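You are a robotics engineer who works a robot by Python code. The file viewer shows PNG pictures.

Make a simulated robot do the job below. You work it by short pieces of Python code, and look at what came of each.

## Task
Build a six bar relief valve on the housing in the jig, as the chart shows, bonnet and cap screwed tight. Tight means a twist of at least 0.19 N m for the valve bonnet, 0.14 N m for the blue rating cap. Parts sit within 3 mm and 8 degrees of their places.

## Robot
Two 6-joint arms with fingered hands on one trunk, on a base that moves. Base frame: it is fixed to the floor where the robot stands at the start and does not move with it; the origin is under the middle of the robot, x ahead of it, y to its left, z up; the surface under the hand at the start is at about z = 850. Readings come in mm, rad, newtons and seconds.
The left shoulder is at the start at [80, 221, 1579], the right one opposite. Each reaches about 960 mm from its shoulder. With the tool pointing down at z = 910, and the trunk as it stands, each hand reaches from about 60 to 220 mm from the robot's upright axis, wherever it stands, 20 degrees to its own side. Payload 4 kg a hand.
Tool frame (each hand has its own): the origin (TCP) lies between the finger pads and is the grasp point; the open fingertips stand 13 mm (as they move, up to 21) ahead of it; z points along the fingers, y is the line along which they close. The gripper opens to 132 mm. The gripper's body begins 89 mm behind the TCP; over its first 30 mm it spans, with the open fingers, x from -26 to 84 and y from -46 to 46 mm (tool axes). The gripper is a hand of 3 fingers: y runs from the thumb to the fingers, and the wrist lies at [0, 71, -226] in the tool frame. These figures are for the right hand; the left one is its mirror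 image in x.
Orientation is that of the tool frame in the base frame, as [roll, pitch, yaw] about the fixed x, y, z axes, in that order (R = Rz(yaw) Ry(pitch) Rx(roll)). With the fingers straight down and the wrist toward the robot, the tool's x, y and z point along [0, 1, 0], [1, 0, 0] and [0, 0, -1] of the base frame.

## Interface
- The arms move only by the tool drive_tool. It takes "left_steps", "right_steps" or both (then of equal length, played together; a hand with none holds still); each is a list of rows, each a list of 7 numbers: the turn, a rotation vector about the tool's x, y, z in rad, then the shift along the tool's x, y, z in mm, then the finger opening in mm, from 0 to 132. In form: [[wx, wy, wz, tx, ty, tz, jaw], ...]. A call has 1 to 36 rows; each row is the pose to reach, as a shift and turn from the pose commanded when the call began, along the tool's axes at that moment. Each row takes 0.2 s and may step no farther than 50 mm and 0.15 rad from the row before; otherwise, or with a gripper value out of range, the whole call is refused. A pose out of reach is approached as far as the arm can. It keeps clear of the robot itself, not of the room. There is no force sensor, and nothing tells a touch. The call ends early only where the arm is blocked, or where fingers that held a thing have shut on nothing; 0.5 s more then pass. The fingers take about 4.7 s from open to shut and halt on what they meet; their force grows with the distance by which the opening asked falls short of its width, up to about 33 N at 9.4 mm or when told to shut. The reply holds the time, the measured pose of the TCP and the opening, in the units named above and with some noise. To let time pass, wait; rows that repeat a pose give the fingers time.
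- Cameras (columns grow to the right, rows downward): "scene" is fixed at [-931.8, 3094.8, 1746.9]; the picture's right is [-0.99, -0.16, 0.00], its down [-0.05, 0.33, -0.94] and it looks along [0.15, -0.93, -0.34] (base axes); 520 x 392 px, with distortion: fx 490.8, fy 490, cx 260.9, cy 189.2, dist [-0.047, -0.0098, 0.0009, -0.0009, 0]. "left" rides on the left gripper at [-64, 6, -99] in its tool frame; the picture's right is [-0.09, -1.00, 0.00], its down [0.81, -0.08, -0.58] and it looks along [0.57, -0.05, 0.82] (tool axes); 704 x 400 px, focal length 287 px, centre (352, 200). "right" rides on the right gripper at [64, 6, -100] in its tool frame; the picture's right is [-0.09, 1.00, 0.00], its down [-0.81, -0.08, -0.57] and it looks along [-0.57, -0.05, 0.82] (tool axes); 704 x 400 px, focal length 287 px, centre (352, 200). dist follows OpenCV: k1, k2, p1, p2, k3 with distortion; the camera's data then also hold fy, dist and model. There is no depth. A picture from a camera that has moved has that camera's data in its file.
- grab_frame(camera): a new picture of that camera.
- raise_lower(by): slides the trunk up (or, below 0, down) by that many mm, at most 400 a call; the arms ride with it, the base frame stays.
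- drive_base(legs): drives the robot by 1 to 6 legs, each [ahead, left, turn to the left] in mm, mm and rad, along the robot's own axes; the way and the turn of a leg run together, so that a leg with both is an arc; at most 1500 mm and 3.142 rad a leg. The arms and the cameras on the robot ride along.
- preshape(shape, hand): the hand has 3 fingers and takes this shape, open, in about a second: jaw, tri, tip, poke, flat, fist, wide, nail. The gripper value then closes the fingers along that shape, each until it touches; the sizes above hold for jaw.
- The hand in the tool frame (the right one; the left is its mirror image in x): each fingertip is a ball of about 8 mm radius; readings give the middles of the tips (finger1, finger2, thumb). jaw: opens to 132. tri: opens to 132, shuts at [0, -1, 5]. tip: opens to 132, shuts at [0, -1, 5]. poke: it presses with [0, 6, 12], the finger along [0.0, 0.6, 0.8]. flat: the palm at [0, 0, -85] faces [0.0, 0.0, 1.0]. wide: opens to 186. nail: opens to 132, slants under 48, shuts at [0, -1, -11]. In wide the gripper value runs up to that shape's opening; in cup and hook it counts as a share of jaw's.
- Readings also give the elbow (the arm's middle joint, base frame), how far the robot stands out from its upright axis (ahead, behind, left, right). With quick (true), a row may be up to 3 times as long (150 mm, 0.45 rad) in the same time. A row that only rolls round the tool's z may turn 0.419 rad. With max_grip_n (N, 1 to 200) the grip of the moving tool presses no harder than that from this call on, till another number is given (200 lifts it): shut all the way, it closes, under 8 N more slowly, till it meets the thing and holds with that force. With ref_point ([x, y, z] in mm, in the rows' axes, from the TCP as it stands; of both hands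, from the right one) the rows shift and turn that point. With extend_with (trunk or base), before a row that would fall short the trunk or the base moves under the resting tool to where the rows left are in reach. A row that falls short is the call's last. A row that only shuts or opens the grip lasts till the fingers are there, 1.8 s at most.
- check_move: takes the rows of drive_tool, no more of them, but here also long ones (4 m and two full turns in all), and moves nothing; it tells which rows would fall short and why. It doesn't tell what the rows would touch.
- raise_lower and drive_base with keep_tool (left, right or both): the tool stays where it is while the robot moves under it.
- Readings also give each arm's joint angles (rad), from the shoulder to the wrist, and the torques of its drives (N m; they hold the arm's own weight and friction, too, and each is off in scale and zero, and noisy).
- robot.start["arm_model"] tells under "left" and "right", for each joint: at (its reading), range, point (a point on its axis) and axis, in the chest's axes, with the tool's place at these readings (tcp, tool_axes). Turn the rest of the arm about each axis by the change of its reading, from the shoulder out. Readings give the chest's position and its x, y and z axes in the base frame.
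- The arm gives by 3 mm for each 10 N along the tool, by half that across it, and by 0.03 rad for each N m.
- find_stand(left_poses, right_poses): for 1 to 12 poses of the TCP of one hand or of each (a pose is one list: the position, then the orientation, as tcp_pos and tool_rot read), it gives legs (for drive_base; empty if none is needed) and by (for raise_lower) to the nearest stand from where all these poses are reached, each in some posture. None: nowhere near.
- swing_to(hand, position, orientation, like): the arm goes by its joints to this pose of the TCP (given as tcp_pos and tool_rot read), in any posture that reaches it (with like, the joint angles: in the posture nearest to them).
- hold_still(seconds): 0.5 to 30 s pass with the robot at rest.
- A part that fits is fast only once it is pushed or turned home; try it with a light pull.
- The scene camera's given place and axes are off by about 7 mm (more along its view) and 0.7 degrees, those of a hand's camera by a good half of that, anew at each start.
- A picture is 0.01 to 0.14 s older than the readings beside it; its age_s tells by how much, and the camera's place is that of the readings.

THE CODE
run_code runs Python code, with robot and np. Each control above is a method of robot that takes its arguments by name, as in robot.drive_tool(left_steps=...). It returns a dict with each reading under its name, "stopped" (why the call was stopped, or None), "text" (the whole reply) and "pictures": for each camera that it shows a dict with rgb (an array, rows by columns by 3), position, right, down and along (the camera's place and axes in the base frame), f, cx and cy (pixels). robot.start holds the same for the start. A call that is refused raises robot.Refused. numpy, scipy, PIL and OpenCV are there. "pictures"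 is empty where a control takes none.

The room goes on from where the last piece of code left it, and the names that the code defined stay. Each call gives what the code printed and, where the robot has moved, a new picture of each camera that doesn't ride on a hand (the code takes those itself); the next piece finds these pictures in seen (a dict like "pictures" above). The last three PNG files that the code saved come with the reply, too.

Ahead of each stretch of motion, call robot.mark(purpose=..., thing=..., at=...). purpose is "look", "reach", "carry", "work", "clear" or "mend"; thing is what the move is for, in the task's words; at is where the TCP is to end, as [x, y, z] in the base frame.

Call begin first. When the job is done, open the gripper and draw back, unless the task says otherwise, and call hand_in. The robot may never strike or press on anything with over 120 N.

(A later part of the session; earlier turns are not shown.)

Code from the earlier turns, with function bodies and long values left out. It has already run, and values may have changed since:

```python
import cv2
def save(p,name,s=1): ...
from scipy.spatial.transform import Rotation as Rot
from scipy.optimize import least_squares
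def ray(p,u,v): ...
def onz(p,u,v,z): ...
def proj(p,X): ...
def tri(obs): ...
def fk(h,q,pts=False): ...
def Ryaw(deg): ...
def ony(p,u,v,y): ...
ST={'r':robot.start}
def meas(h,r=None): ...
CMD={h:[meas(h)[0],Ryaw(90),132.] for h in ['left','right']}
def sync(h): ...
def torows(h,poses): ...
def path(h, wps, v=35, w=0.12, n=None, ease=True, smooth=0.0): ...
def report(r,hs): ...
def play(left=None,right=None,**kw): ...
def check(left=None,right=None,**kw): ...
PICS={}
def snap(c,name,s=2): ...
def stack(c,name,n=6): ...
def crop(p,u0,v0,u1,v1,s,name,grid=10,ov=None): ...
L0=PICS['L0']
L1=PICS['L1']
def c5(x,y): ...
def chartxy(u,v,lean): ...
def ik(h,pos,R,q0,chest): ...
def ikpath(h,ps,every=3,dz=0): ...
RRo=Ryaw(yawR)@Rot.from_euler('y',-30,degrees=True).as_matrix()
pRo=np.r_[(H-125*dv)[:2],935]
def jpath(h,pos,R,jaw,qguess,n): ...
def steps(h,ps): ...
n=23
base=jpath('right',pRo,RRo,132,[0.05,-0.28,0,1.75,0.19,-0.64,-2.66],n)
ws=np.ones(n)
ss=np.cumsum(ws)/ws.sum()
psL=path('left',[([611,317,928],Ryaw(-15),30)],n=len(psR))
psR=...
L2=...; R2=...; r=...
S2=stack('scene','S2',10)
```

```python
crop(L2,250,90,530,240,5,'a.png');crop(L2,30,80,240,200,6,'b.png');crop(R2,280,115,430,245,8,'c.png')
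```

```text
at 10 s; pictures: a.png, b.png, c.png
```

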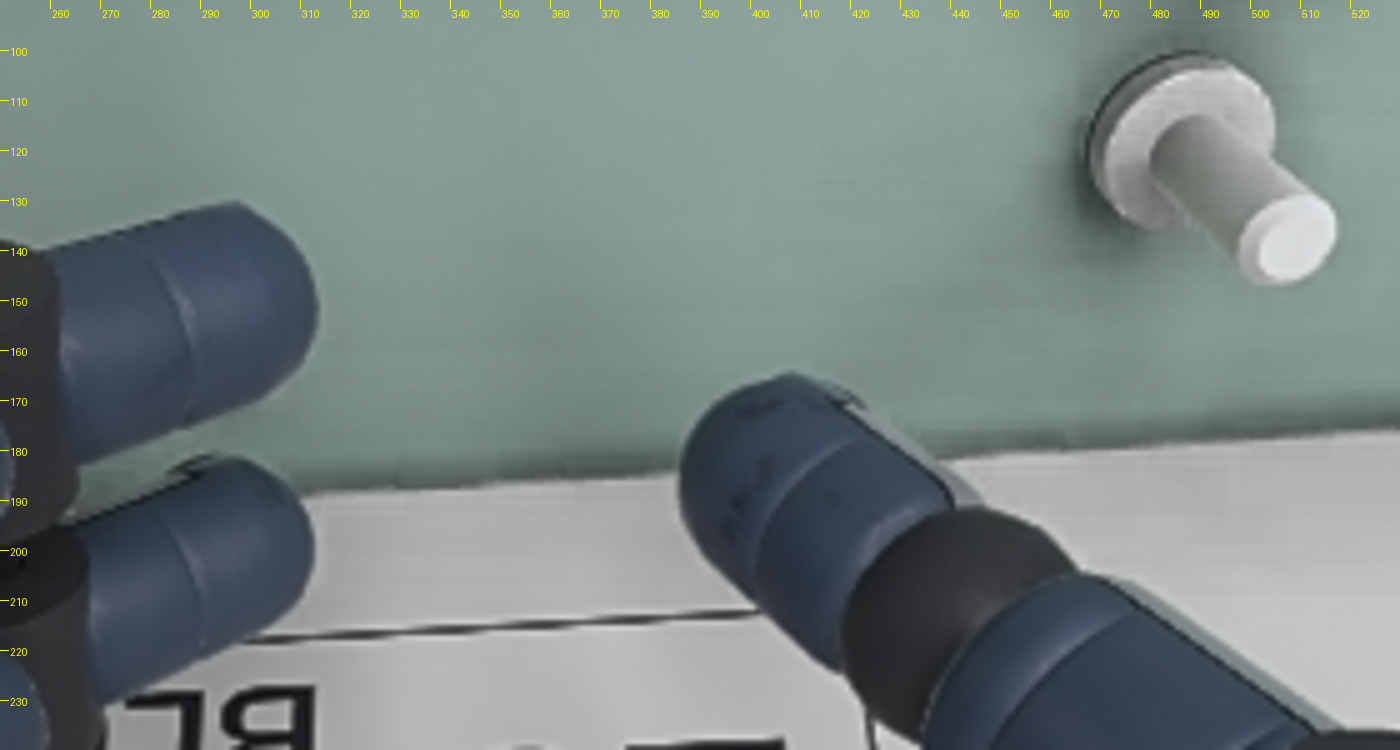

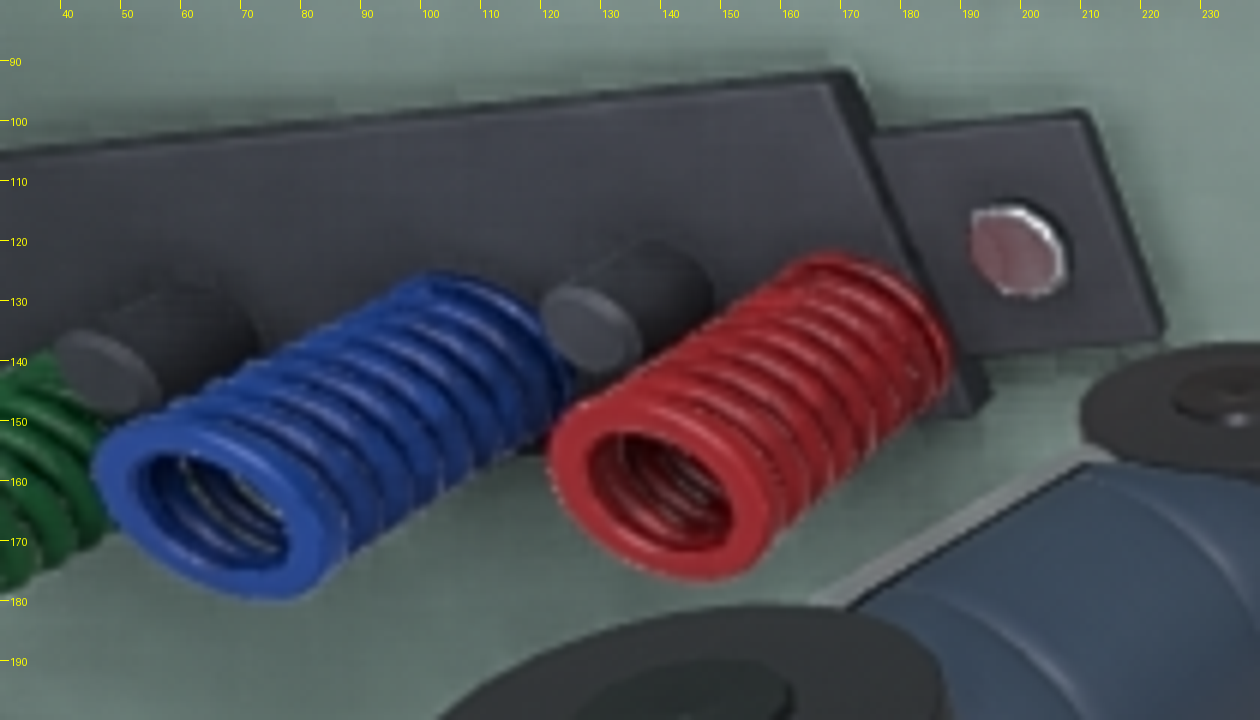

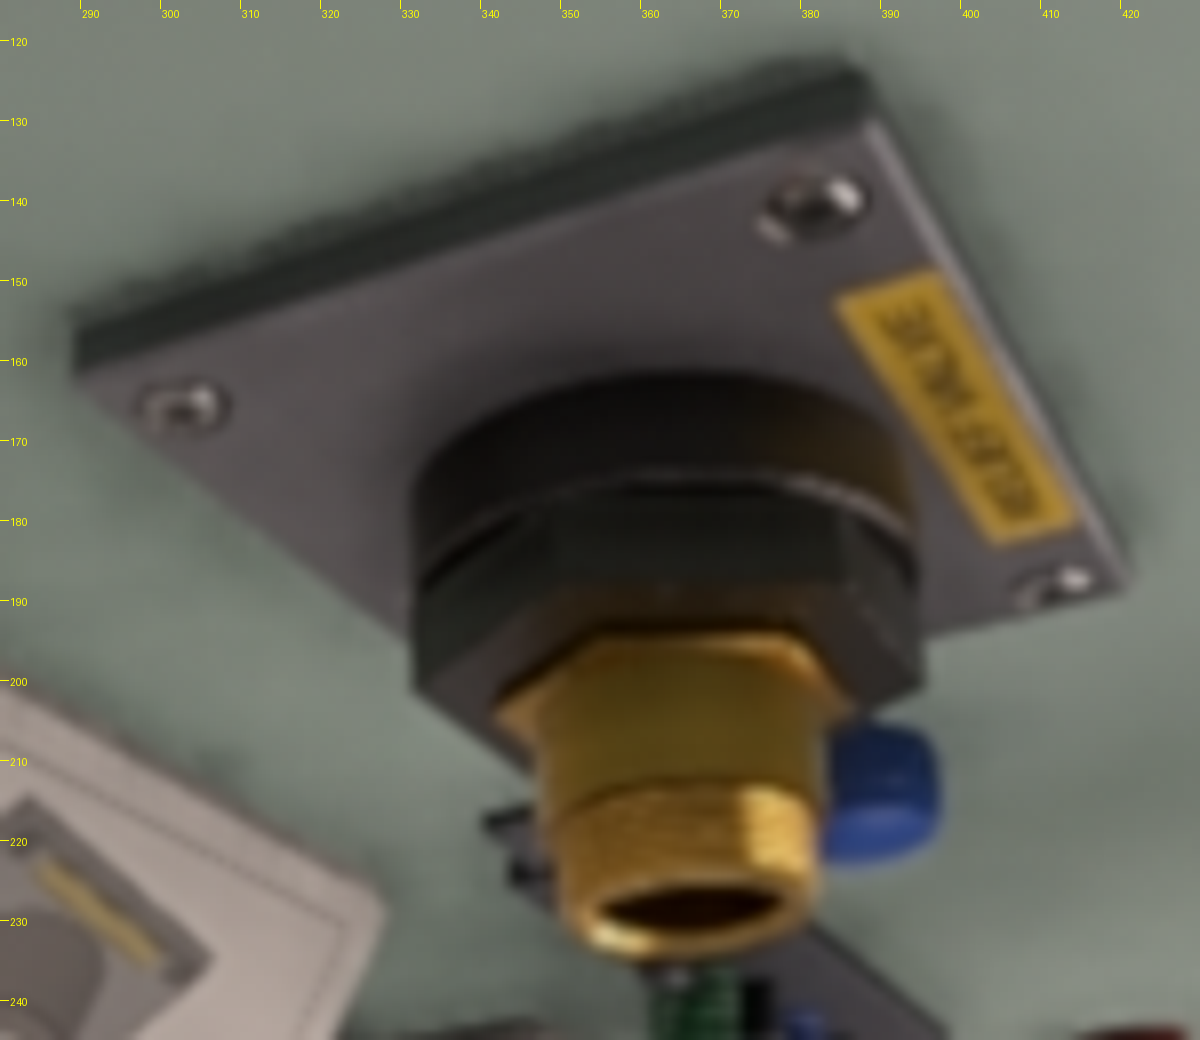

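```python
L0['left_pose']=meas('left',robot.start);L0['right_pose']=meas('right',robot.start)
for nm in ['L0','L1','L2','R1','R2']:
    p=PICS[nm];h='left' if nm[0]=='L' else 'right';T,R=p[h+'_pose']
    print(nm,R.T@(p['position']-T),R.T@p['along'],R.T@p['right'])
T,R=L2['left_pose'];print(proj(L2,T+np.array(ST['r']['left_fingertips'])@R.T))
def sub(p,u,v,w=3):
    g=cv2.cvtColor(p['rgb'],cv2.COLOR_RGB2GRAY).astype(np.float32)
    c=cv2.cornerSubPix(g,np.array([[[u-.5,v-.5]]],np.float32),(w,w),(-1,-1),(3,30,0.01))[0,0]+.5
    return tuple(map(float,c))
OBS={
'boltA':{'L0':(103.5,35.5),'L1':(582.5,145)},
'boltB':{'L0':(213,55.5),'L1':(642,80)},
'rb1':{'R1':(250+876/8,146/8),'L1':(547/8,25+678/8)},
'bluecap':{'R1':(250+282/8,128/8),'L1':(188/8,25+288/8)},
'rb2':{'L1':c5(271,481),'L2':(30+1015/6,80+254/6),'R2':(330+503/8,190+476/8)},
'ear1':{'L1':c5(319,422),'L2':(30+1079/6,80+116/6)},
'ear2':{'L1':c5(332,521),'L2':(30+1155/6,80+340/6)},
'peg':{'L1':c5(62,501),'L2':(30+591/6,80+330/6)},
'spring':{'L1':c5(131,616),'L2':(30+659/6,80+491/6),'R2':(330+449/8,190+623/8)},
'yellow':{'L1':c5(1202,491),'L2':(522,50),'R2':(330+762/8,190+630/8)},
'poptop':{'L2':(250+1291/5,90+241/5),'R2':(330+640/8,190+714/8)},
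'hous':{'R1':(220+484/8,85+820/8),'R2':(280+690/8,115+910/8)},
'jb1':{'R1':(220+152/8,85+160/8),'R2':(280+1050/8,115+590/8)},
'jb3':{'R1':(220+918/8,85+910/8),'R2':(280+183/8,115+412/8)},
'jb4':{'R1':(220+328/8,85+914/8),'R2':(280+812/8,115+209/8)},
'lab1':{'R1':(220+116/8,85+311/8),'R2':(280+1082/8,115+523/8)},
'lab2':{'R1':(220+224/8,85+310/8),'R2':(280+995/8,115+546/8)},
'lab3':{'R1':(220+243/8,85+808/8),'R2':(280+934/8,115+268/8)},
}
for k,(a,b) in dict(c1=((530,415),(465,519)),c2=((619,420),(617,512)),c3=((616,475),(614,616)),c4=((524,471),(450,623)),c5=((746,497),(872,633)),c6=((948,393),(1208,384)),c7=((963,393),(1242,383)),c8=((912,438),(1176,476))).items():
    OBS[k]={'L1':sub(L1,a[0]/2,a[1]/2),'L2':sub(L2,b[0]/2,b[1]/2)};print(k,np.array(OBS[k]['L1'])*2-a,np.array(OBS[k]['L2'])*2-b)
del OBS['c1']
TIPS=[('L2',[-12.2,23.3,5.0],(292,151)),('L2',[11.8,23.2,5.0],(294,199.4)),('L2',[0.6,-24.5,4.2],(407,187))]
def corr(nm,mount,pe):
    p=PICS[nm];C=np.stack([p['right'],p['down'],p['along']],1);U,_,Vt=np.linalg.svd(C);C=U@Vt
    o=p['position']+C@mount[:3];C=C@Rot.from_rotvec(mount[3:6]).as_matrix()
    h='left' if nm[0]=='L' else 'right';T=p[h+'_pose'][0];E=Rot.from_rotvec(pe[3:]).as_matrix()
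    o=T+E@(o-T)+pe[:3];C=E@C
    q=dict(p);q.update(position=o,right=C[:,0],down=C[:,1],along=C[:,2],f=p['f']*(1+mount[6]));return q
def bundle(sp=.6,sr=.002,verbose=True,sf=.003):
    global MOUNT,PE,PT,CP
    names=sorted({n for o in OBS.values() for n in o});keys=list(OBS)
    X0=np.array([tri([(PICS[n],*uv) for n,uv in OBS[k].items()])[0] for k in keys])
    def un(x):
        return {'L':x[:7],'R':x[7:14]},{n:x[14+6*i:20+6*i] for i,n in enumerate(names)},x[14+6*len(names):].reshape(-1,3)
    def f(x):
        m,pe,X=un(x);cp={n:corr(n,m[n[0]],pe[n]) for n in names};res=[]
        for k,Xk in zip(keys,X):
            for n,uv in OBS[k].items(): res+=list((proj(cp[n],Xk)[0]-uv)/.5)
        for n,t,uv in TIPS:
            T,R=PICS[n][('left' if n[0]=='L' else 'right')+'_pose'];res+=list((proj(corr(n,m[n[0]],np.zeros(6)),T+R@t)[0]-uv)/1.5)
        for s in 'LR': res+=list(m[s]/[3,3,3,.006,.006,.006,sf])
        for n in names: res+=list(pe[n]/[sp,sp,sp,sr,sr,sr])
        return np.array(res)
    s=least_squares(f,np.r_[np.zeros(14+6*len(names)),X0.ravel()],loss='soft_l1',f_scale=2,x_scale='jac')
    MOUNT,PE,X=un(s.x);PT=dict(zip(keys,X));CP={n:corr(n,MOUNT[n[0]],PE[n]) for n in names}
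    print('cost',s.cost,MOUNT)
    for n in names: print(n,PE[n][:3],PE[n][3:]*1000)
    if verbose:
        for k in keys: print(k,PT[k].round(1),{n:(proj(CP[n],PT[k])[0]-uv).round(1).tolist() for n,uv in OBS[k].items()})
        for n,t,uv in TIPS:
            T,R=PICS[n][('left' if n[0]=='L' else 'right')+'_pose'];print('tip',proj(corr(n,MOUNT[n[0]],np.zeros(6)),T+R@t)[0]-uv)
bundle()
```

```text
L0 [ -62.908    5.965 -100.278] [ 0.573 -0.052  0.818] [-0.09  -0.996 -0.   ]
L1 [-64.098   3.677 -97.468] [ 0.576 -0.054  0.816] [-0.092 -0.996 -0.001]
L2 [-63.183   5.384 -99.623] [ 0.574 -0.055  0.817] [-0.095 -0.995 -0.   ]
R1 [ 63.005   5.891 -99.779] [-0.573 -0.052  0.818] [-0.091  0.996 -0.   ]
R2 [ 65.241   7.95  -99.464] [-0.572 -0.054  0.819] [-0.094  0.996  0.001]
[[294.736 148.622]
 [296.505 197.852]
 [406.981 188.263]]
c1 [ 0.006 -1.156] [0. 0.]
c2 [0.62 0.58] [0.55  0.528]
c3 [-0.757  0.438] [0.394 0.371]
c4 [-0.825 -1.637] [-0.453  0.415]
c5 [0.196 1.129] [0.557 1.355]
c6 [-2.251 -0.989] [-2.704  0.289]
c7 [ 0.966 -0.765] [-1.169 -1.108]
c8 [ 0.194 -0.094] [-2.128 -0.794]
cost 13.326630704393928 {'L': array([ 1.108, -1.192,  2.784, -0.005, -0.006,  0.01 , -0.001]), 'R': array([-1.931, -0.555, -5.788, -0.002, -0.001,  0.003, -0.001])}
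L0 [-0.131  0.015 -0.032] [ 0.025  0.18  -0.014]
L1 [0.204 0.05  0.544] [-0.18  -1.335 -0.111]
L2 [-0.328 -0.163 -0.69 ] [ 0.122  0.735 -1.025]
R1 [0.099 0.164 0.056] [ 0.293 -0.396  0.414]
R2 [ 0.148 -0.066  0.079] [ 0.604 -0.121 -0.79 ]
boltA [612.  565.  861.6] {'L0': [-0.0, 0.0], 'L1': [0.0, -0.1]}
boltB [541.5 571.6 861. ] {'L0': [0.1, -0.0], 'L1': [-0.0, 0.1]}
rb1 [581.6  50.7 854.1] {'R1': [0.3, -0.2], 'L1': [-0.3, -0.3]}
bluecap [531.8  56.9 862. ] {'R1': [-0.2, 0.1], 'L1': [0.2, 0.1]}
rb2 [596.4 226.3 857.1] {'L1': [0.3, -0.0], 'L2': [-0.2, -0.2], 'R2': [-1.0, 0.2]}
ear1 [585.7 236.9 852.7] {'L1': [-0.2, 0.1], 'L2': [0.1, -0.1]}
ear2 [608.7 234.6 853.9] {'L1': [-0.2, 0.2], 'L2': [0.1, -0.1]}
peg [592.9 189.2 868.9] {'L1': [-0.0, 0.0], 'L2': [0.0, -0.0]}
spring [601.7 205.9 891.8] {'L1': [-0.0, 0.0], 'L2': [-0.0, 0.2], 'R2': [0.6, -0.4]}
yellow [589.3 409.4 866.3] {'L1': [0.0, -0.2], 'L2': [-0.0, 0.1], 'R2': [0.2, 0.2]}
poptop [626.4 398.8 886.2] {'L2': [0.0, -0.0], 'R2': [-0.1, 0.0]}
hous [513.2 -47.1 909.5] {'R1': [-0.2, -0.1], 'R2': [-0.3, 0.0]}
jb1 [481.3   1.8 859.4] {'R1': [0.1, 0.0], 'R2': [0.2, 0.0]}
jb3 [545.1 -95.8 859.4] {'R1': [-0.1, -0.0], 'R2': [-0.1, 0.0]}
jb4 [473.2 -90.  859. ] {'R1': [0.3, 0.1], 'R2': [0.3, 0.0]}
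lab1 [472.2 -13.  859. ] {'R1': [-0.1, -0.0], 'R2': [-0.1, -0.0]}
lab2 [483.3 -13.9 859.1] {'R1': [-0.2, -0.0], 'R2': [-0.3, -0.0]}
lab3 [467.2 -73.9 858.9] {'R1': [0.1, 0.0], 'R2': [0.1, 0.0]}
c2 [681.9 276.8 896.9] {'L1': [0.1, -0.1], 'L2': [-0.1, 0.1]}
c3 [696.9 275.2 924.6] {'L1': [-0.1, 0.1], 'L2': [0.0, -0.1]}
c4 [691.3 225.  924.5] {'L1': [-0.0, 0.1], 'L2': [0.0, -0.1]}
c5 [708.6 349.6 931.8] {'L1': [0.2, 0.1], 'L2': [-0.1, -0.0]}
c6 [685.8 472.7 869.9] {'L1': [-0.1, -0.1], 'L2': [0.0, 0.0]}
c7 [688.2 485.4 868.3] {'L1': [0.1, 0.1], 'L2': [-0.0, -0.1]}
c8 [697.6 449.6 896.4] {'L1': [0.0, 0.1], 'L2': [-0.0, -0.0]}
tip [-0.245 -1.007]
tip [0.101 0.832]
tip [0.39  0.303]
at 10 s; pictures: none, as the robot has not moved
```

```python
def camtcp(p,h='left'):
    T,R=p[h+'_pose'];return p['position']-R@np.array([-63.6 if h=='left' else 63.6,5.8,-99.4])
def cal(nm): 
    CP[nm]=corr(nm,MOUNT[nm[0]],np.zeros(6));return CP[nm]
def fktcp(h,r=None):
    r=r or ST['r'];T,R=fk(h,r[h+'_joint angles']);A=np.array(r['chest axes']).T
    return np.array(r['chest position'])+A@T
print(fktcp('left',robot.start),robot.start['left_tcp_pos'],fktcp('left'),meas('left')[0])
Rp=Ryaw(-35)
gp=PT['poptop']-Rp@[-0.2,3.5,0]
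OFF=np.array([2.7,0.2,2.5])
tgt=gp+[0,0,20]
robot.mark(purpose='reach',thing='poppet',at=gp.round(1).tolist())
ps=path('left',[(tgt-OFF+[0,-10,10],Rp,24),(tgt-OFF,Rp,22)],v=25,smooth=1)
r=play(left=ps)
print(r['left_fingertips'],fktcp('left'))
L3=stack('left','L3');save(L3,'l.png',2);print(camtcp(L3),tgt)
def circ(c,r,n=48):
    a=np.linspace(0,2*np.pi,n,endpoint=False);return np.array(c)+r*np.stack([np.cos(a),np.sin(a),0*a],1)
c=cal('L3');crop(c,270,90,450,230,7,'a.png',ov=[(circ(PT['poptop'],4.7),'red'),(circ(PT['poptop']-[0,0,28],10),'red')])
```

```text
[439.675 591.992 988.795] [443.4, 592.9, 984.9] [610.443 315.12  933.575] [613.7 317.2 931. ]
t 11.7 stopped None chest z 1578.8
  left [627.9 398.2 906.6] err [ 2.053 -3.107  2.892] rot err [-0.004  0.002 -0.002] w 21.5 q [0.234, 0.457, 0.0, 0.848, -0.6, -0.845, -2.115]
[[-12.4, 18.6, 6.2], [11.8, 18.9, 4.7], [-0.3, -20.0, 4.0]] [624.237 396.753 907.553]
[627.876 399.723 906.238] [628.547 401.507 906.208]
at 12 s; pictures: scene, l.png, a.png
```

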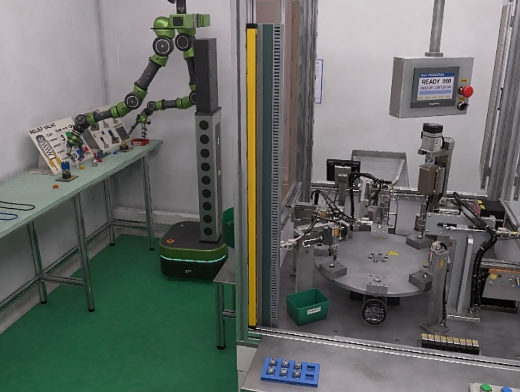

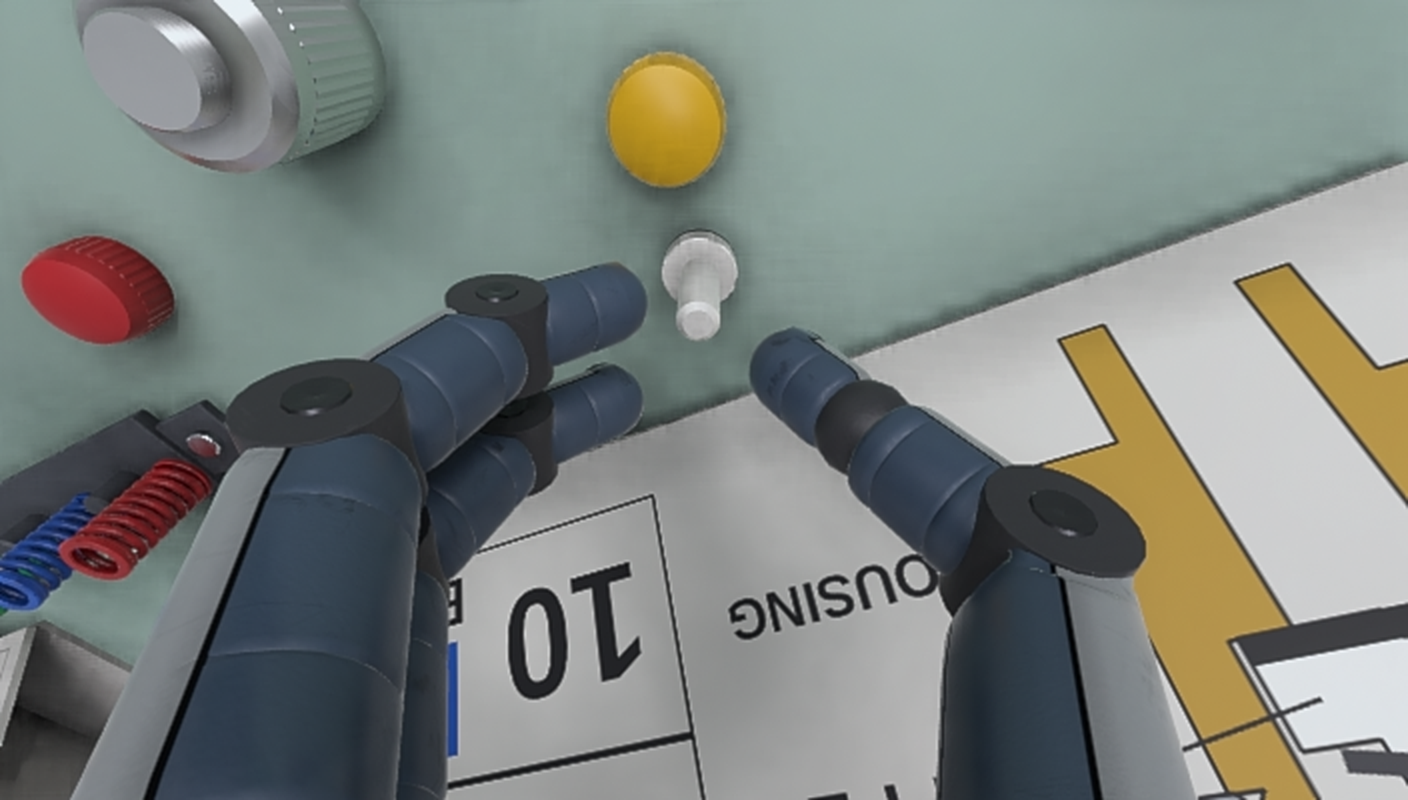

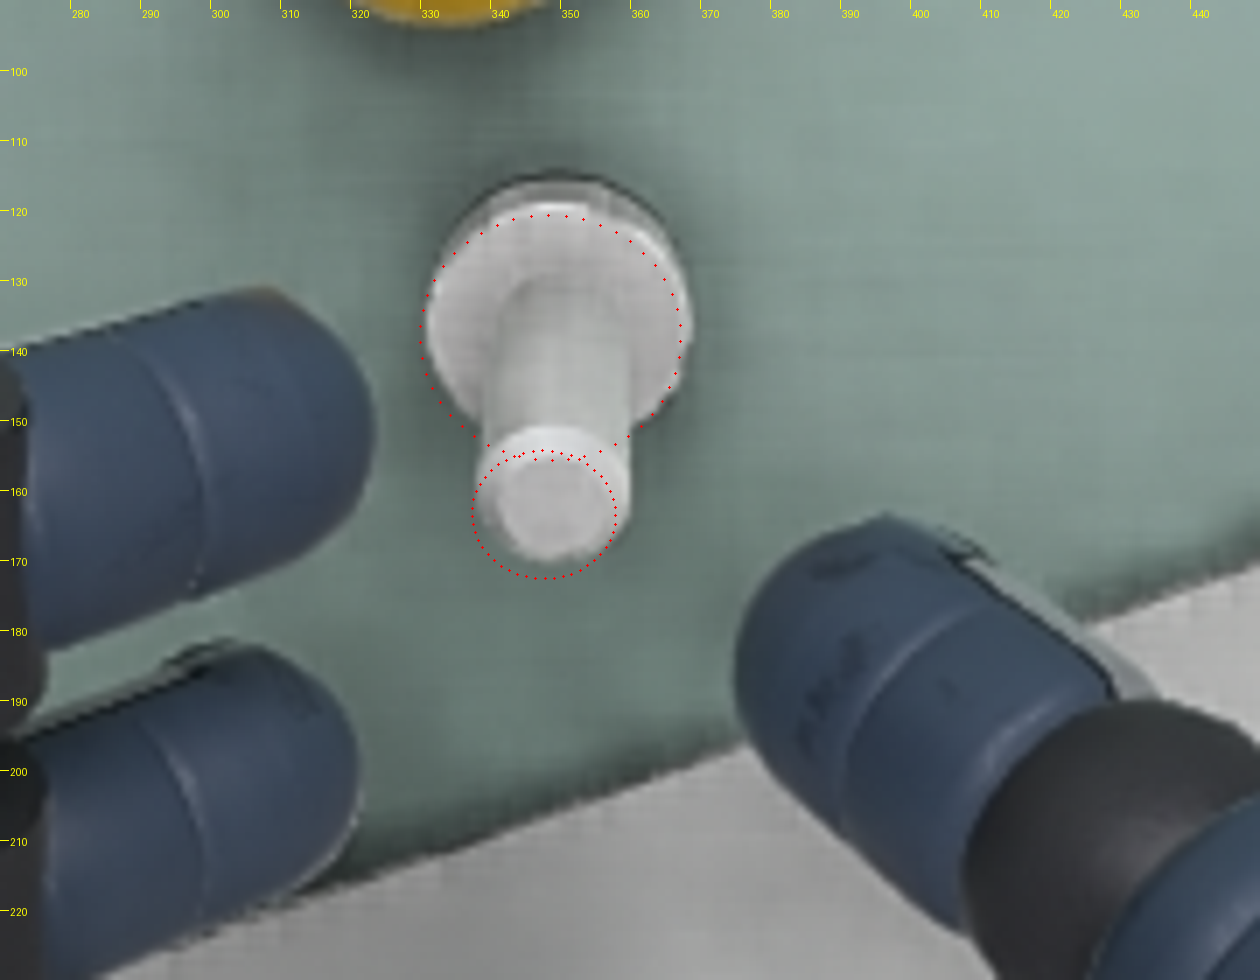

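```python
for nm in ['L0','L1','L2','L3','R1','R2']:
    h='left' if nm[0]=='L' else 'right';p=PICS[nm];p[h+'_pose']=(camtcp(p,h),p[h+'_pose'][1])
_stack=stack
def stack(c,name,n=6):
    p=_stack(c,name,n)
    if c!='scene': p[c+'_pose']=(camtcp(p,c),p[c+'_pose'][1])
    return p
OBS['poptop']['L3']=(270+552/7,90+508/7)
OBS['yellow']['L3']=(332.6,62.5)
OBS['rb2']['L3']=(201/2,446/2)
OBS['spring']['L3']=(96/2,558/2)
OBS['c6']['L3']=sub(L3,1060/2,339/2);OBS['c7']['L3']=sub(L3,1104/2,325/2)
OBS['c9']={'L1':sub(L1,751/2,386/2),'L3':sub(L3,653/2,496/2)}
OBS['c10']={'L2':sub(L2,1337/2,378/2),'L3':sub(L3,1236/2,282/2)}
OBS['c11']={'L2':sub(L2,1372/2,376/2),'L3':sub(L3,1290/2,264/2)}
OBS['c12']={'L2':sub(L2,1247/2,470/2),'L3':sub(L3,1117/2,442/2)}
OBS['bontop']={'L1':c5(914,320),'L3':(141/2,70/2),'R2':(330+908/8,190+683/8)}
TIPS+=[('L3',[-12.2,18.7,5.0],(270+223/7,90+432/7)),('L3',[11.8,18.7,5.0],(270+226/7,90+772/7)),('L3',[0.2,-20,4.2],(270+882/7,90+672/7))]
bundle()
T,R=L3['left_pose'];c=corr('L3',MOUNT['L'],np.zeros(6))
X=onz(c,*OBS['poptop']['L3'],PT['poptop'][2]-PE['L3'][2]);print('poppet top in tool',R.T@(X-T))
crop(L3,20,0,210,100,7,'a.png')
```

```text
cost 25.51634262151471 {'L': array([ 1.479, -0.06 ,  2.975, -0.001, -0.002,  0.009, -0.001]), 'R': array([-1.413, -0.498, -7.598, -0.001, -0.002,  0.004, -0.001])}
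L0 [-0.077  0.011  0.014] [ 0.004  0.013 -0.006]
L1 [ 0.08  -0.017  0.869] [-0.389 -1.576 -0.204]
L2 [-0.392  0.123 -0.965] [-0.43   1.887 -2.529]
L3 [ 0.085 -0.242 -0.125] [ 1.184 -0.799  1.552]
R1 [0.13  0.198 0.029] [ 0.288 -0.488  0.297]
R2 [ 0.158 -0.073  0.131] [ 0.395 -0.204 -0.868]
boltA [609.7 565.1 863.5] {'L0': [-0.1, 0.0], 'L1': [0.0, -0.1]}
boltB [539.6 571.3 863.4] {'L0': [0.1, -0.0], 'L1': [-0.0, 0.1]}
rb1 [582.1  51.9 853.9] {'R1': [0.3, -0.2], 'L1': [-0.2, -0.2]}
bluecap [532.2  58.2 862.3] {'R1': [-0.1, 0.1], 'L1': [0.1, 0.1]}
rb2 [596.4 227.6 857.4] {'L1': [0.3, 0.3], 'L2': [-0.6, -0.4], 'R2': [-0.8, 0.8], 'L3': [0.4, -0.1]}
ear1 [586.  237.9 852.1] {'L1': [-0.2, 0.2], 'L2': [0.1, -0.1]}
ear2 [609.1 235.7 853.3] {'L1': [-0.3, 0.2], 'L2': [0.1, -0.1]}
peg [593.4 190.1 868.3] {'L1': [0.0, -0.0], 'L2': [-0.0, 0.0]}
spring [602.2 206.9 891.2] {'L1': [-0.0, -0.1], 'L2': [0.1, -0.0], 'R2': [0.4, -0.5], 'L3': [0.0, 0.3]}
yellow [590.5 412.4 863.3] {'L1': [0.6, -0.7], 'L2': [0.3, 0.8], 'R2': [-0.1, -0.6], 'L3': [-0.5, -0.1]}
poptop [626.9 399.9 886.3] {'L2': [-0.0, 0.3], 'R2': [-0.1, 0.3], 'L3': [-0.1, -0.4]}
hous [513.1 -46.7 909.4] {'R1': [-0.2, -0.1], 'R2': [-0.3, 0.0]}
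jb1 [480.9   2.6 858.8] {'R1': [0.1, 0.0], 'R2': [0.2, 0.0]}
jb3 [545.3 -95.8 858.9] {'R1': [-0.0, -0.0], 'R2': [-0.0, 0.0]}
jb4 [472.7 -89.8 858.5] {'R1': [0.3, 0.1], 'R2': [0.3, 0.0]}
lab1 [471.7 -12.3 858.4] {'R1': [-0.1, -0.0], 'R2': [-0.1, -0.0]}
lab2 [483.  -13.2 858.5] {'R1': [-0.2, -0.0], 'R2': [-0.2, -0.0]}
lab3 [466.6 -73.7 858.3] {'R1': [0.1, 0.0], 'R2': [0.1, 0.0]}
c2 [681.8 278.2 896.8] {'L1': [0.0, -0.0], 'L2': [-0.0, 0.0]}
c3 [696.2 276.9 924.9] {'L1': [-0.1, 0.2], 'L2': [0.0, -0.1]}
c4 [691.5 226.5 924.2] {'L1': [-0.0, 0.1], 'L2': [0.0, -0.1]}
c5 [720.1 352.2 924.7] {'L1': [-0.0, -0.0], 'L2': [0.0, 0.0]}
c6 [687.5 475.9 867.8] {'L1': [-0.0, -0.1], 'L2': [0.0, -0.1], 'L3': [0.1, 0.1]}
c7 [689.2 487.9 867.1] {'L1': [-0.2, 0.3], 'L2': [-0.1, -0.2], 'L3': [0.1, 0.0]}
c8 [700.2 452.8 894.2] {'L1': [0.1, 0.2], 'L2': [-0.1, -0.1]}
c9 [675.7 354.7 874.9] {'L1': [0.0, -0.0], 'L3': [0.0, 0.0]}
c10 [693.3 518.2 866.8] {'L2': [-0.0, -0.1], 'L3': [0.0, 0.1]}
c11 [694.5 530.5 866.6] {'L2': [-0.0, -0.4], 'L3': [0.1, 0.2]}
c12 [702.9 474.6 893.6] {'L2': [0.0, 0.3], 'L3': [-0.1, -0.2]}
bontop [537.2 347.6 895.8] {'L1': [-0.1, -0.0], 'L3': [0.0, 0.0], 'R2': [0.4, 0.1]}
tip [-1.368 -1.309]
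tip [-1.091  0.748]
tip [-0.727  0.235]
tip [ 1.457 -0.625]
tip [1.677 1.014]
tip [0.513 0.229]
poppet top in tool [-0.985  0.177 19.78 ]
at 12 s; pictures: a.png
```

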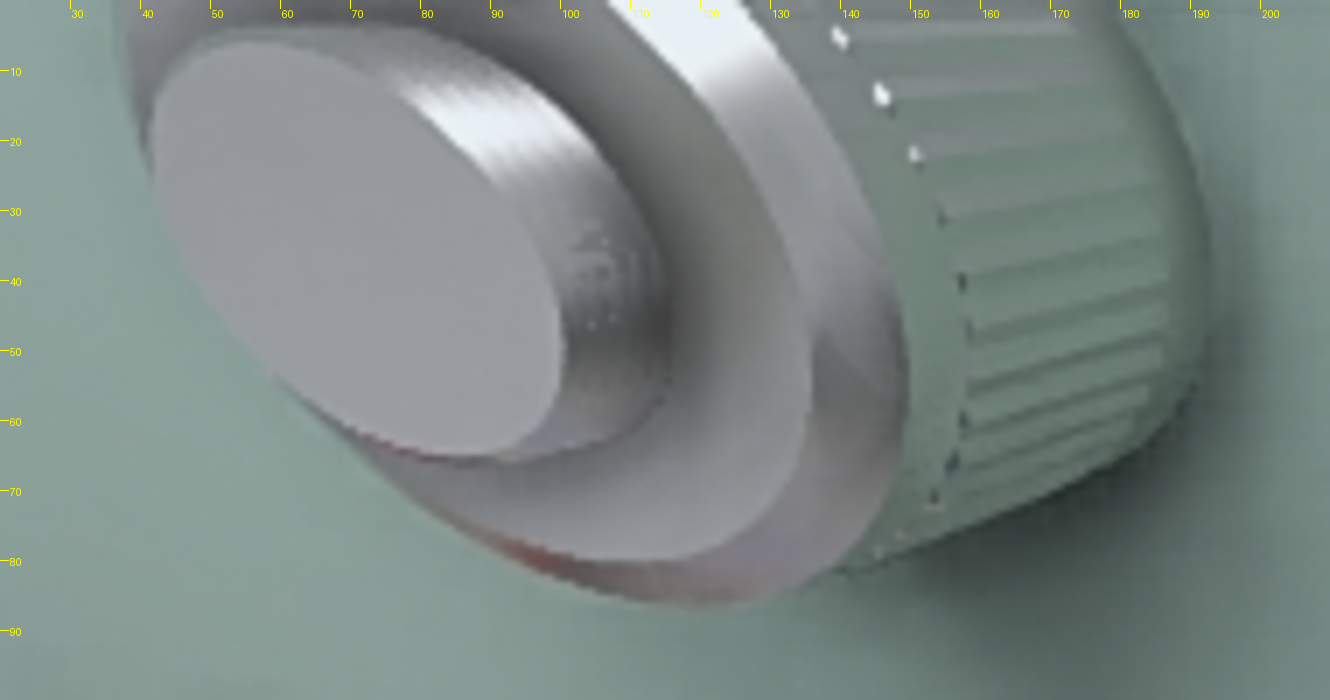

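```python
def rel(h,d_tool=(0,0,0),d_base=(0,0,0)): return CMD[h][0]+CMD[h][1]@np.array(d_tool,float)+np.array(d_base,float)
def toolcam(nm):
    c=dict(corr(nm,MOUNT['L'],np.zeros(6)));c.update(TC);return c
acc=[]
for nm in ['L0','L1','L2','L3']:
    c=corr(nm,MOUNT['L'],np.zeros(6));T,R=PICS[nm]['left_pose'];acc.append([R.T@(c['position']-T),R.T@c['right'],R.T@c['down'],R.T@c['along']])
TC=dict(zip(['position','right','down','along'],np.mean(acc,0)));print(TC)
c=toolcam('L3');print(onz(c,*OBS['poptop']['L3'],19.8),[proj(c,np.array(t))[0]-uv for n,t,uv in TIPS])
ps=path('left',[(rel('left',(-0.8,-3.0,19.8)),Rp,15)],v=8)
r=play(left=ps)
L4=stack('left','L4');print(L4['left_pose'][0],r['left_fingertips'])
c=toolcam('L4');crop(c,270,110,450,250,7,'a.png',ov=[(circ([-0.2,3.2,0],3.6),'red'),(circ([-0.2,3.2,28],10.2),'red')])
R4=stack('right','R4');crop(R4,380,240,450,310,12,'b.png')
```

```text
{'position': array([-62.08 ,   4.172, -96.934]), 'right': array([-0.084, -0.996, -0.004]), 'down': array([ 0.814, -0.067, -0.577]), 'along': array([ 0.574, -0.051,  0.817])}
[-0.745  0.015 19.8  ] [array([-0.985, -1.184]), array([-0.647,  0.856]), array([-0.3  ,  0.193]), array([ 1.097, -1.002]), array([1.454, 0.656]), array([ 0.256, -0.354])]
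t 13.1 stopped None chest z 1578.8
  left [628.4 404.9 884.8] err [1.488 0.676 0.892] rot err [-0.005  0.    -0.   ] w 15.7 q [0.244, 0.504, 0.0, 0.705, -0.653, -0.759, -2.046]
[628.903 404.919 884.666] [[-11.8, 16.2, 5.2], [12.4, 15.5, 4.7], [0.0, -16.0, 3.9]]
at 13 s; pictures: scene, a.png, b.png
```

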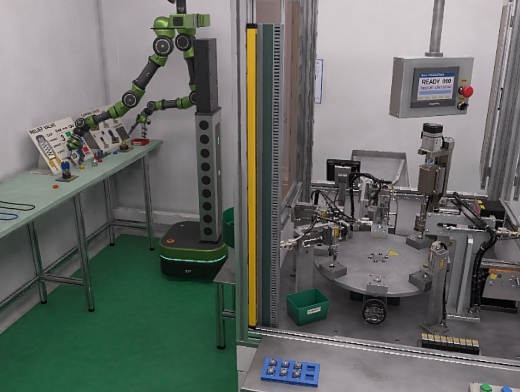

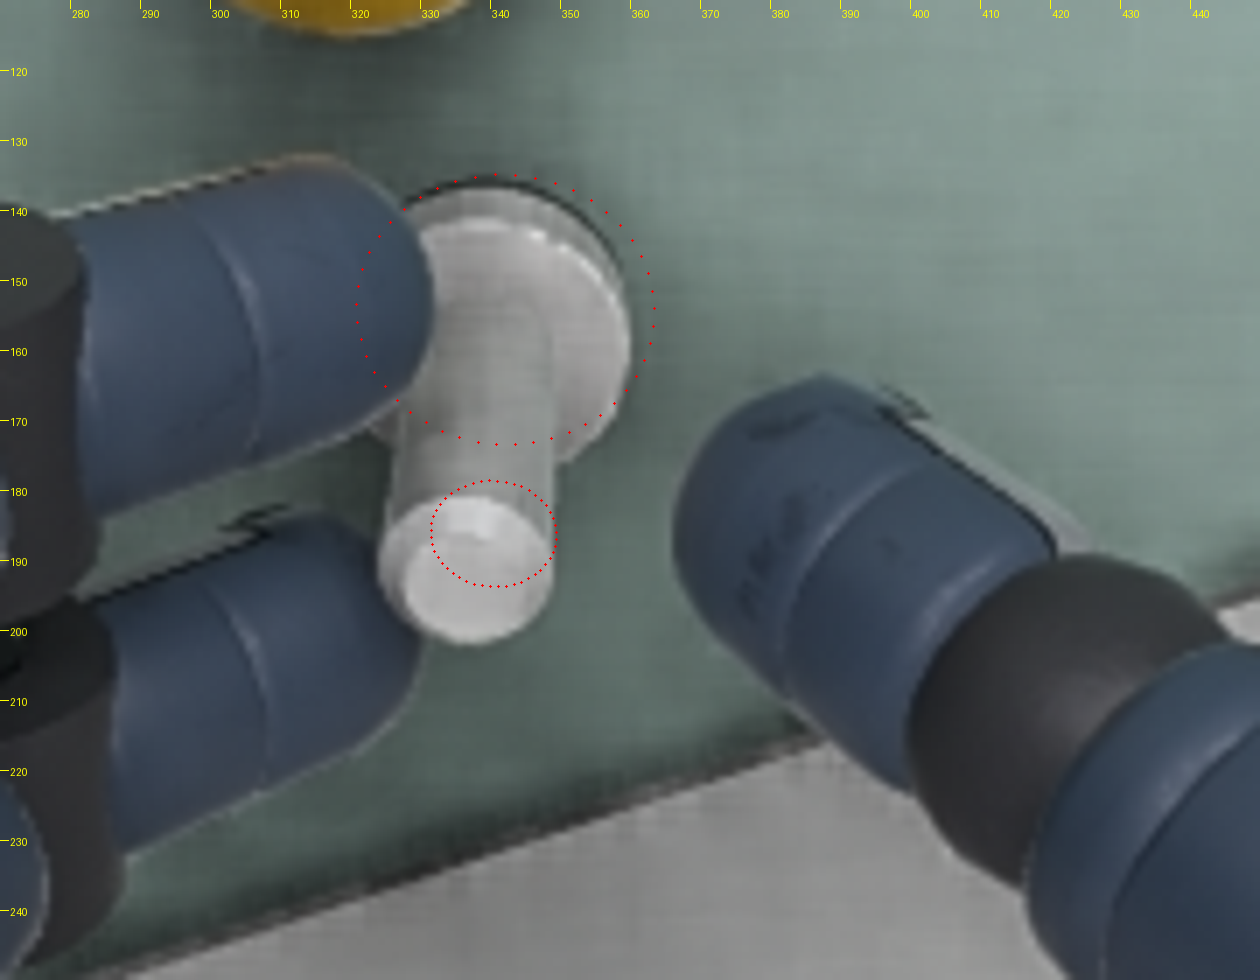

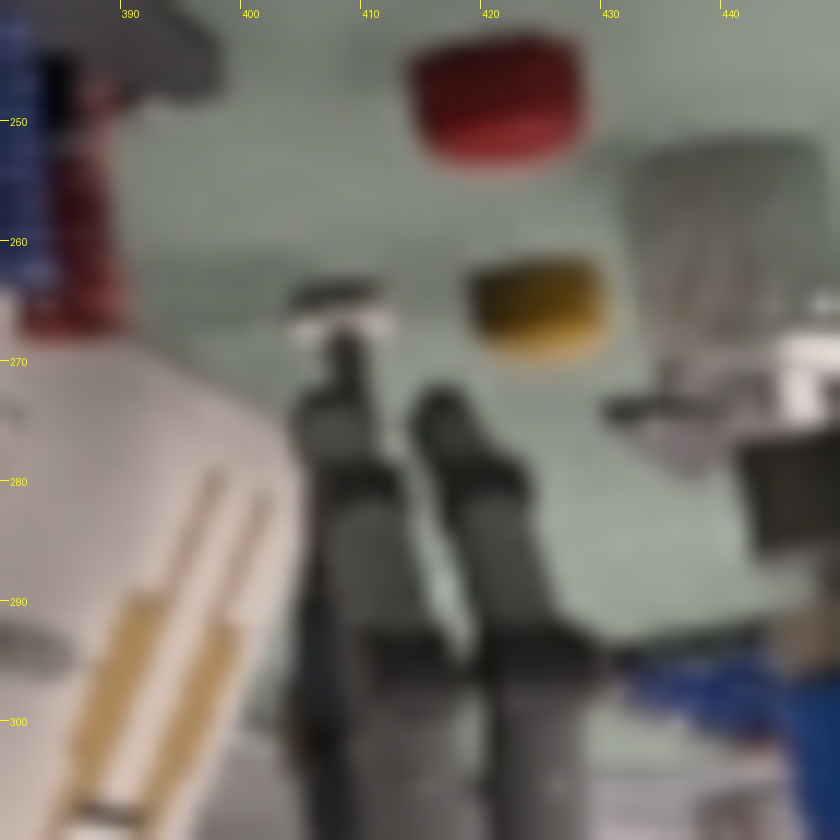

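```python
uv=(270+467/7,110+591/7)
for z in [0,-1.5,-3]: print(onz(c,*uv,z))
T,R=L4['left_pose'];print(R.T@(PT['poptop']-T))
X=onz(c,*uv,-1.7)
d=X-[-0.2,3.2,-0.5];print(d)
r=play(left=[(rel('left',d),Rp,15)])
L5=stack('left','L5');print(L5['left_pose'][0],R.T@(L5['left_pose'][0]-T))
c=toolcam('L5');crop(c,270,110,450,250,7,'a.png',ov=[(circ([-0.2,3.2,-.5],3.6),'red'),(circ([-0.2,3.2,27.5],10.2),'red')])
```

```text
[3.8  4.53 0.  ]
[ 2.78   4.524 -1.5  ]
[ 1.761  4.519 -3.   ]
[ 1.208  5.287 -1.639]
[ 2.845  1.323 -1.2  ]
t 13.6 stopped None chest z 1578.8
  left [630.4 401.3 885.8] err [ 1.917 -0.208  0.692] rot err [-0.004 -0.001 -0.   ] w 15.4 q [0.237, 0.506, 0.0, 0.703, -0.656, -0.764, -2.037]
[631.117 400.982 885.477] [ 4.075  1.958 -0.79 ]
at 14 s; pictures: scene, a.png
```

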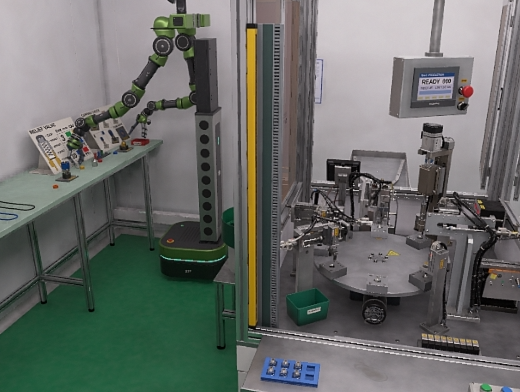

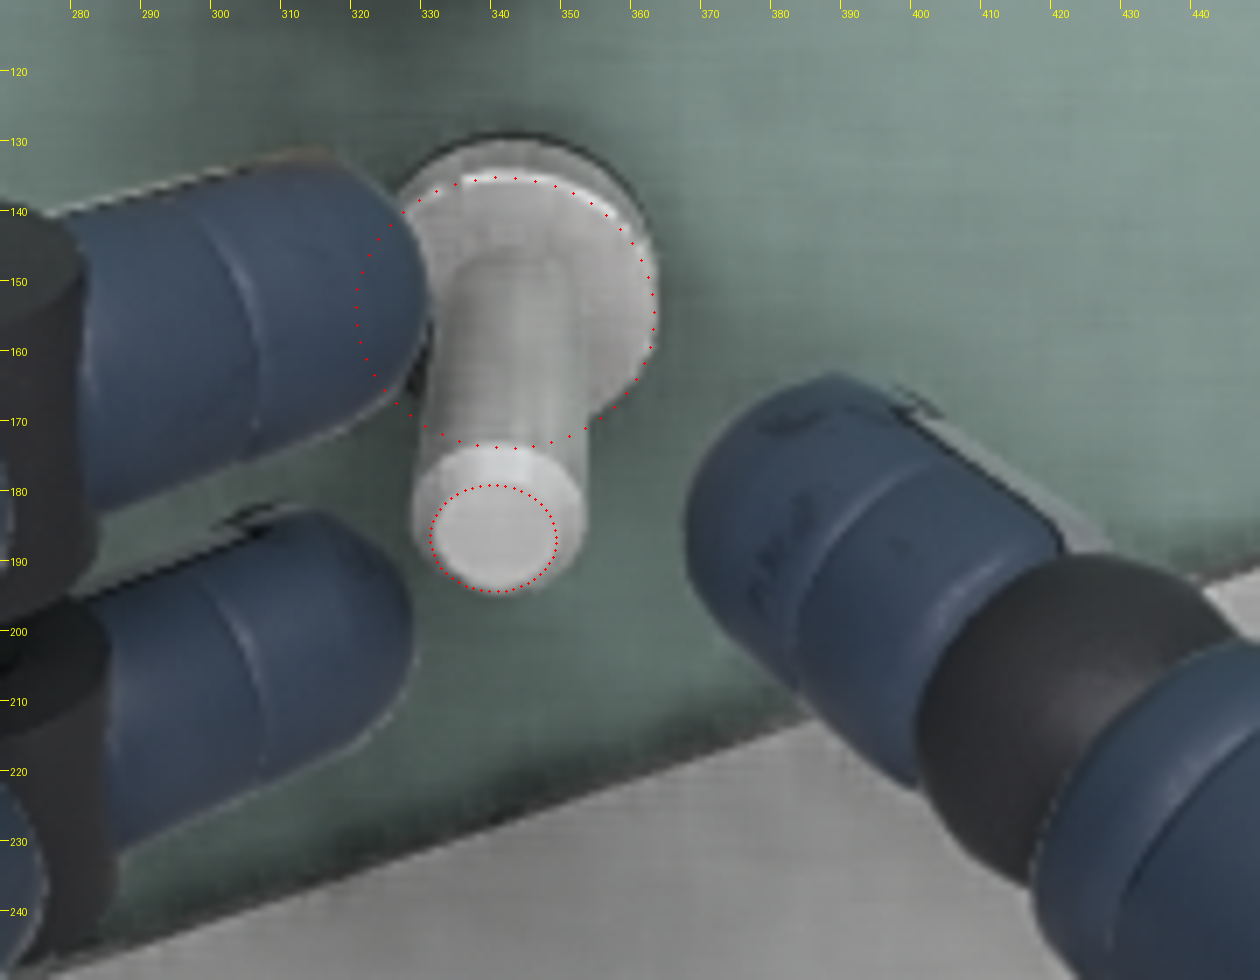

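```python
r=play(left=[(CMD['left'][0],Rp,0)],max_grip_n=5)
print(r['left_fingertips'])
L6=stack('left','L6')
c=toolcam('L6');crop(c,270,110,450,250,7,'a.png',ov=[(circ([-0.2,3.2,-.5],3.6),'red'),(circ([-0.2,3.2,27.5],10.2),'red')])
```

```text
t 14.9 stopped None chest z 1578.8
  left [630.5 401.1 885.8] err [ 2.017 -0.408  0.692] rot err [-0.005  0.    -0.   ] w 0.0 q [0.237, 0.506, 0.0, 0.703, -0.656, -0.764, -2.039]
[[-12.2, 4.1, 4.1], [12.4, 6.7, 4.7], [-0.3, -7.9, 2.6]]
at 15 s; pictures: scene, a.png
```

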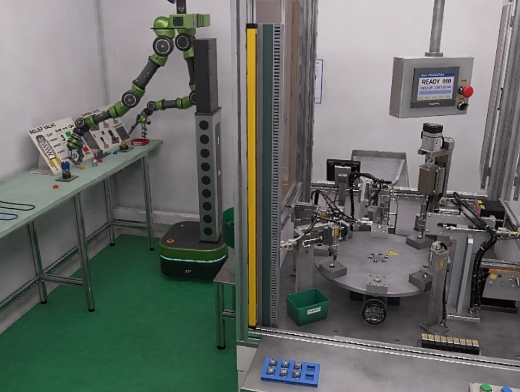

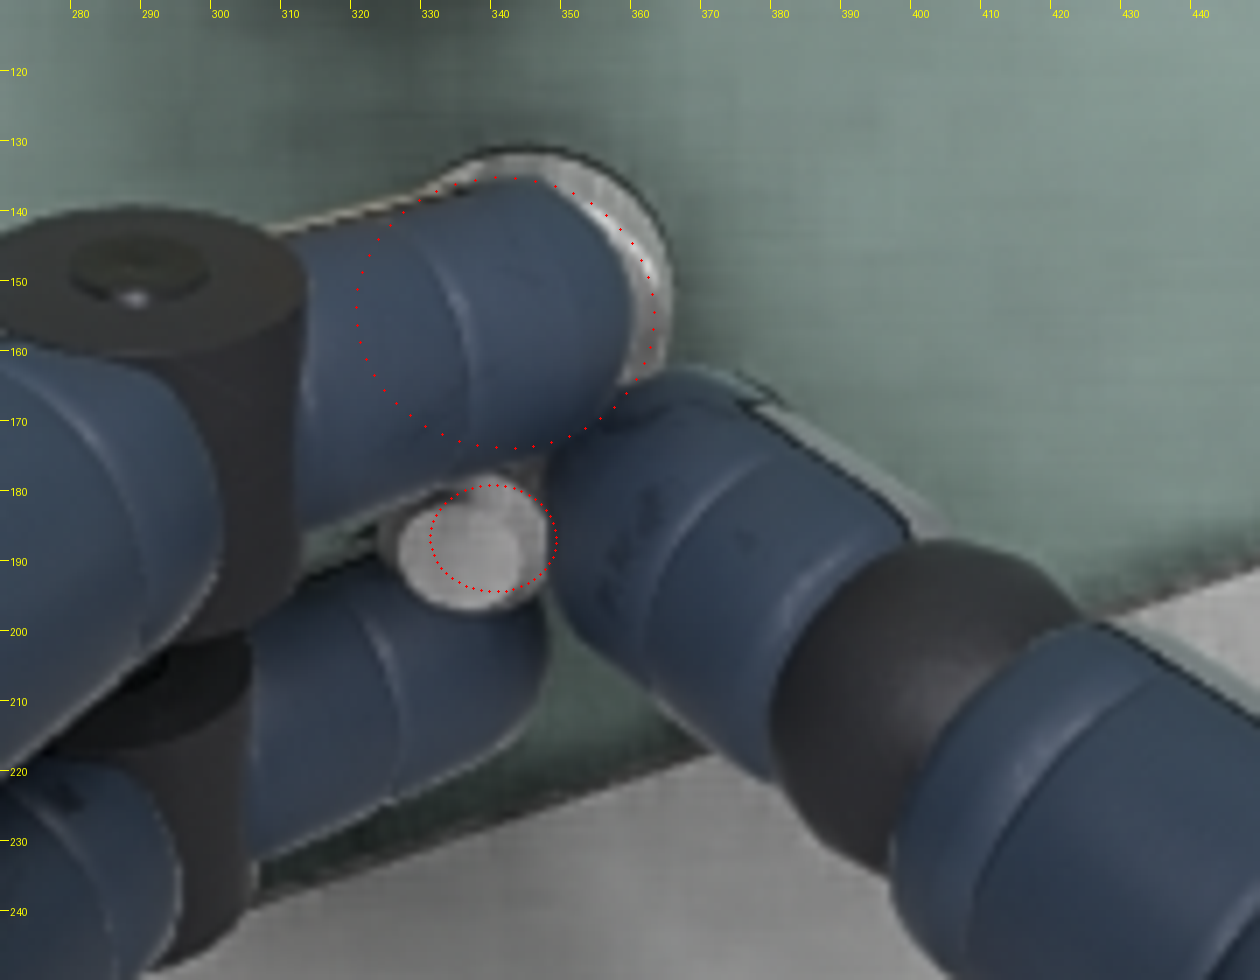

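```python
robot.mark(purpose='carry',thing='poppet',at=[514,-44,926])
p0=CMD['left'][0]
r=play(left=[(p0+[0,0,z],Rp,0) for z in (4,12,22,32)])
print(r['left_fingertips'])
L7=stack('left','L7')
c=toolcam('L7');crop(c,270,110,450,250,7,'a.png',ov=[(circ([-0.2,3.2,-.5],3.6),'red'),(circ([-0.2,3.2,27.5],10.2),'red')])
R7=stack('right','R7');crop(R7,380,240,450,310,12,'b.png')
```

```text
t 16.3 stopped None chest z 1578.8
  left [631.5 400.5 917.8] err [ 3.017 -1.008  0.692] rot err [-0.005  0.    -0.   ] w 0.0 q [0.236, 0.449, 0.0, 0.904, -0.579, -0.881, -2.149]
[[-11.7, 2.6, 5.3], [12.6, 5.5, 5.3], [0.3, -6.6, 2.7]]
at 16 s; pictures: scene, a.png, b.png
```

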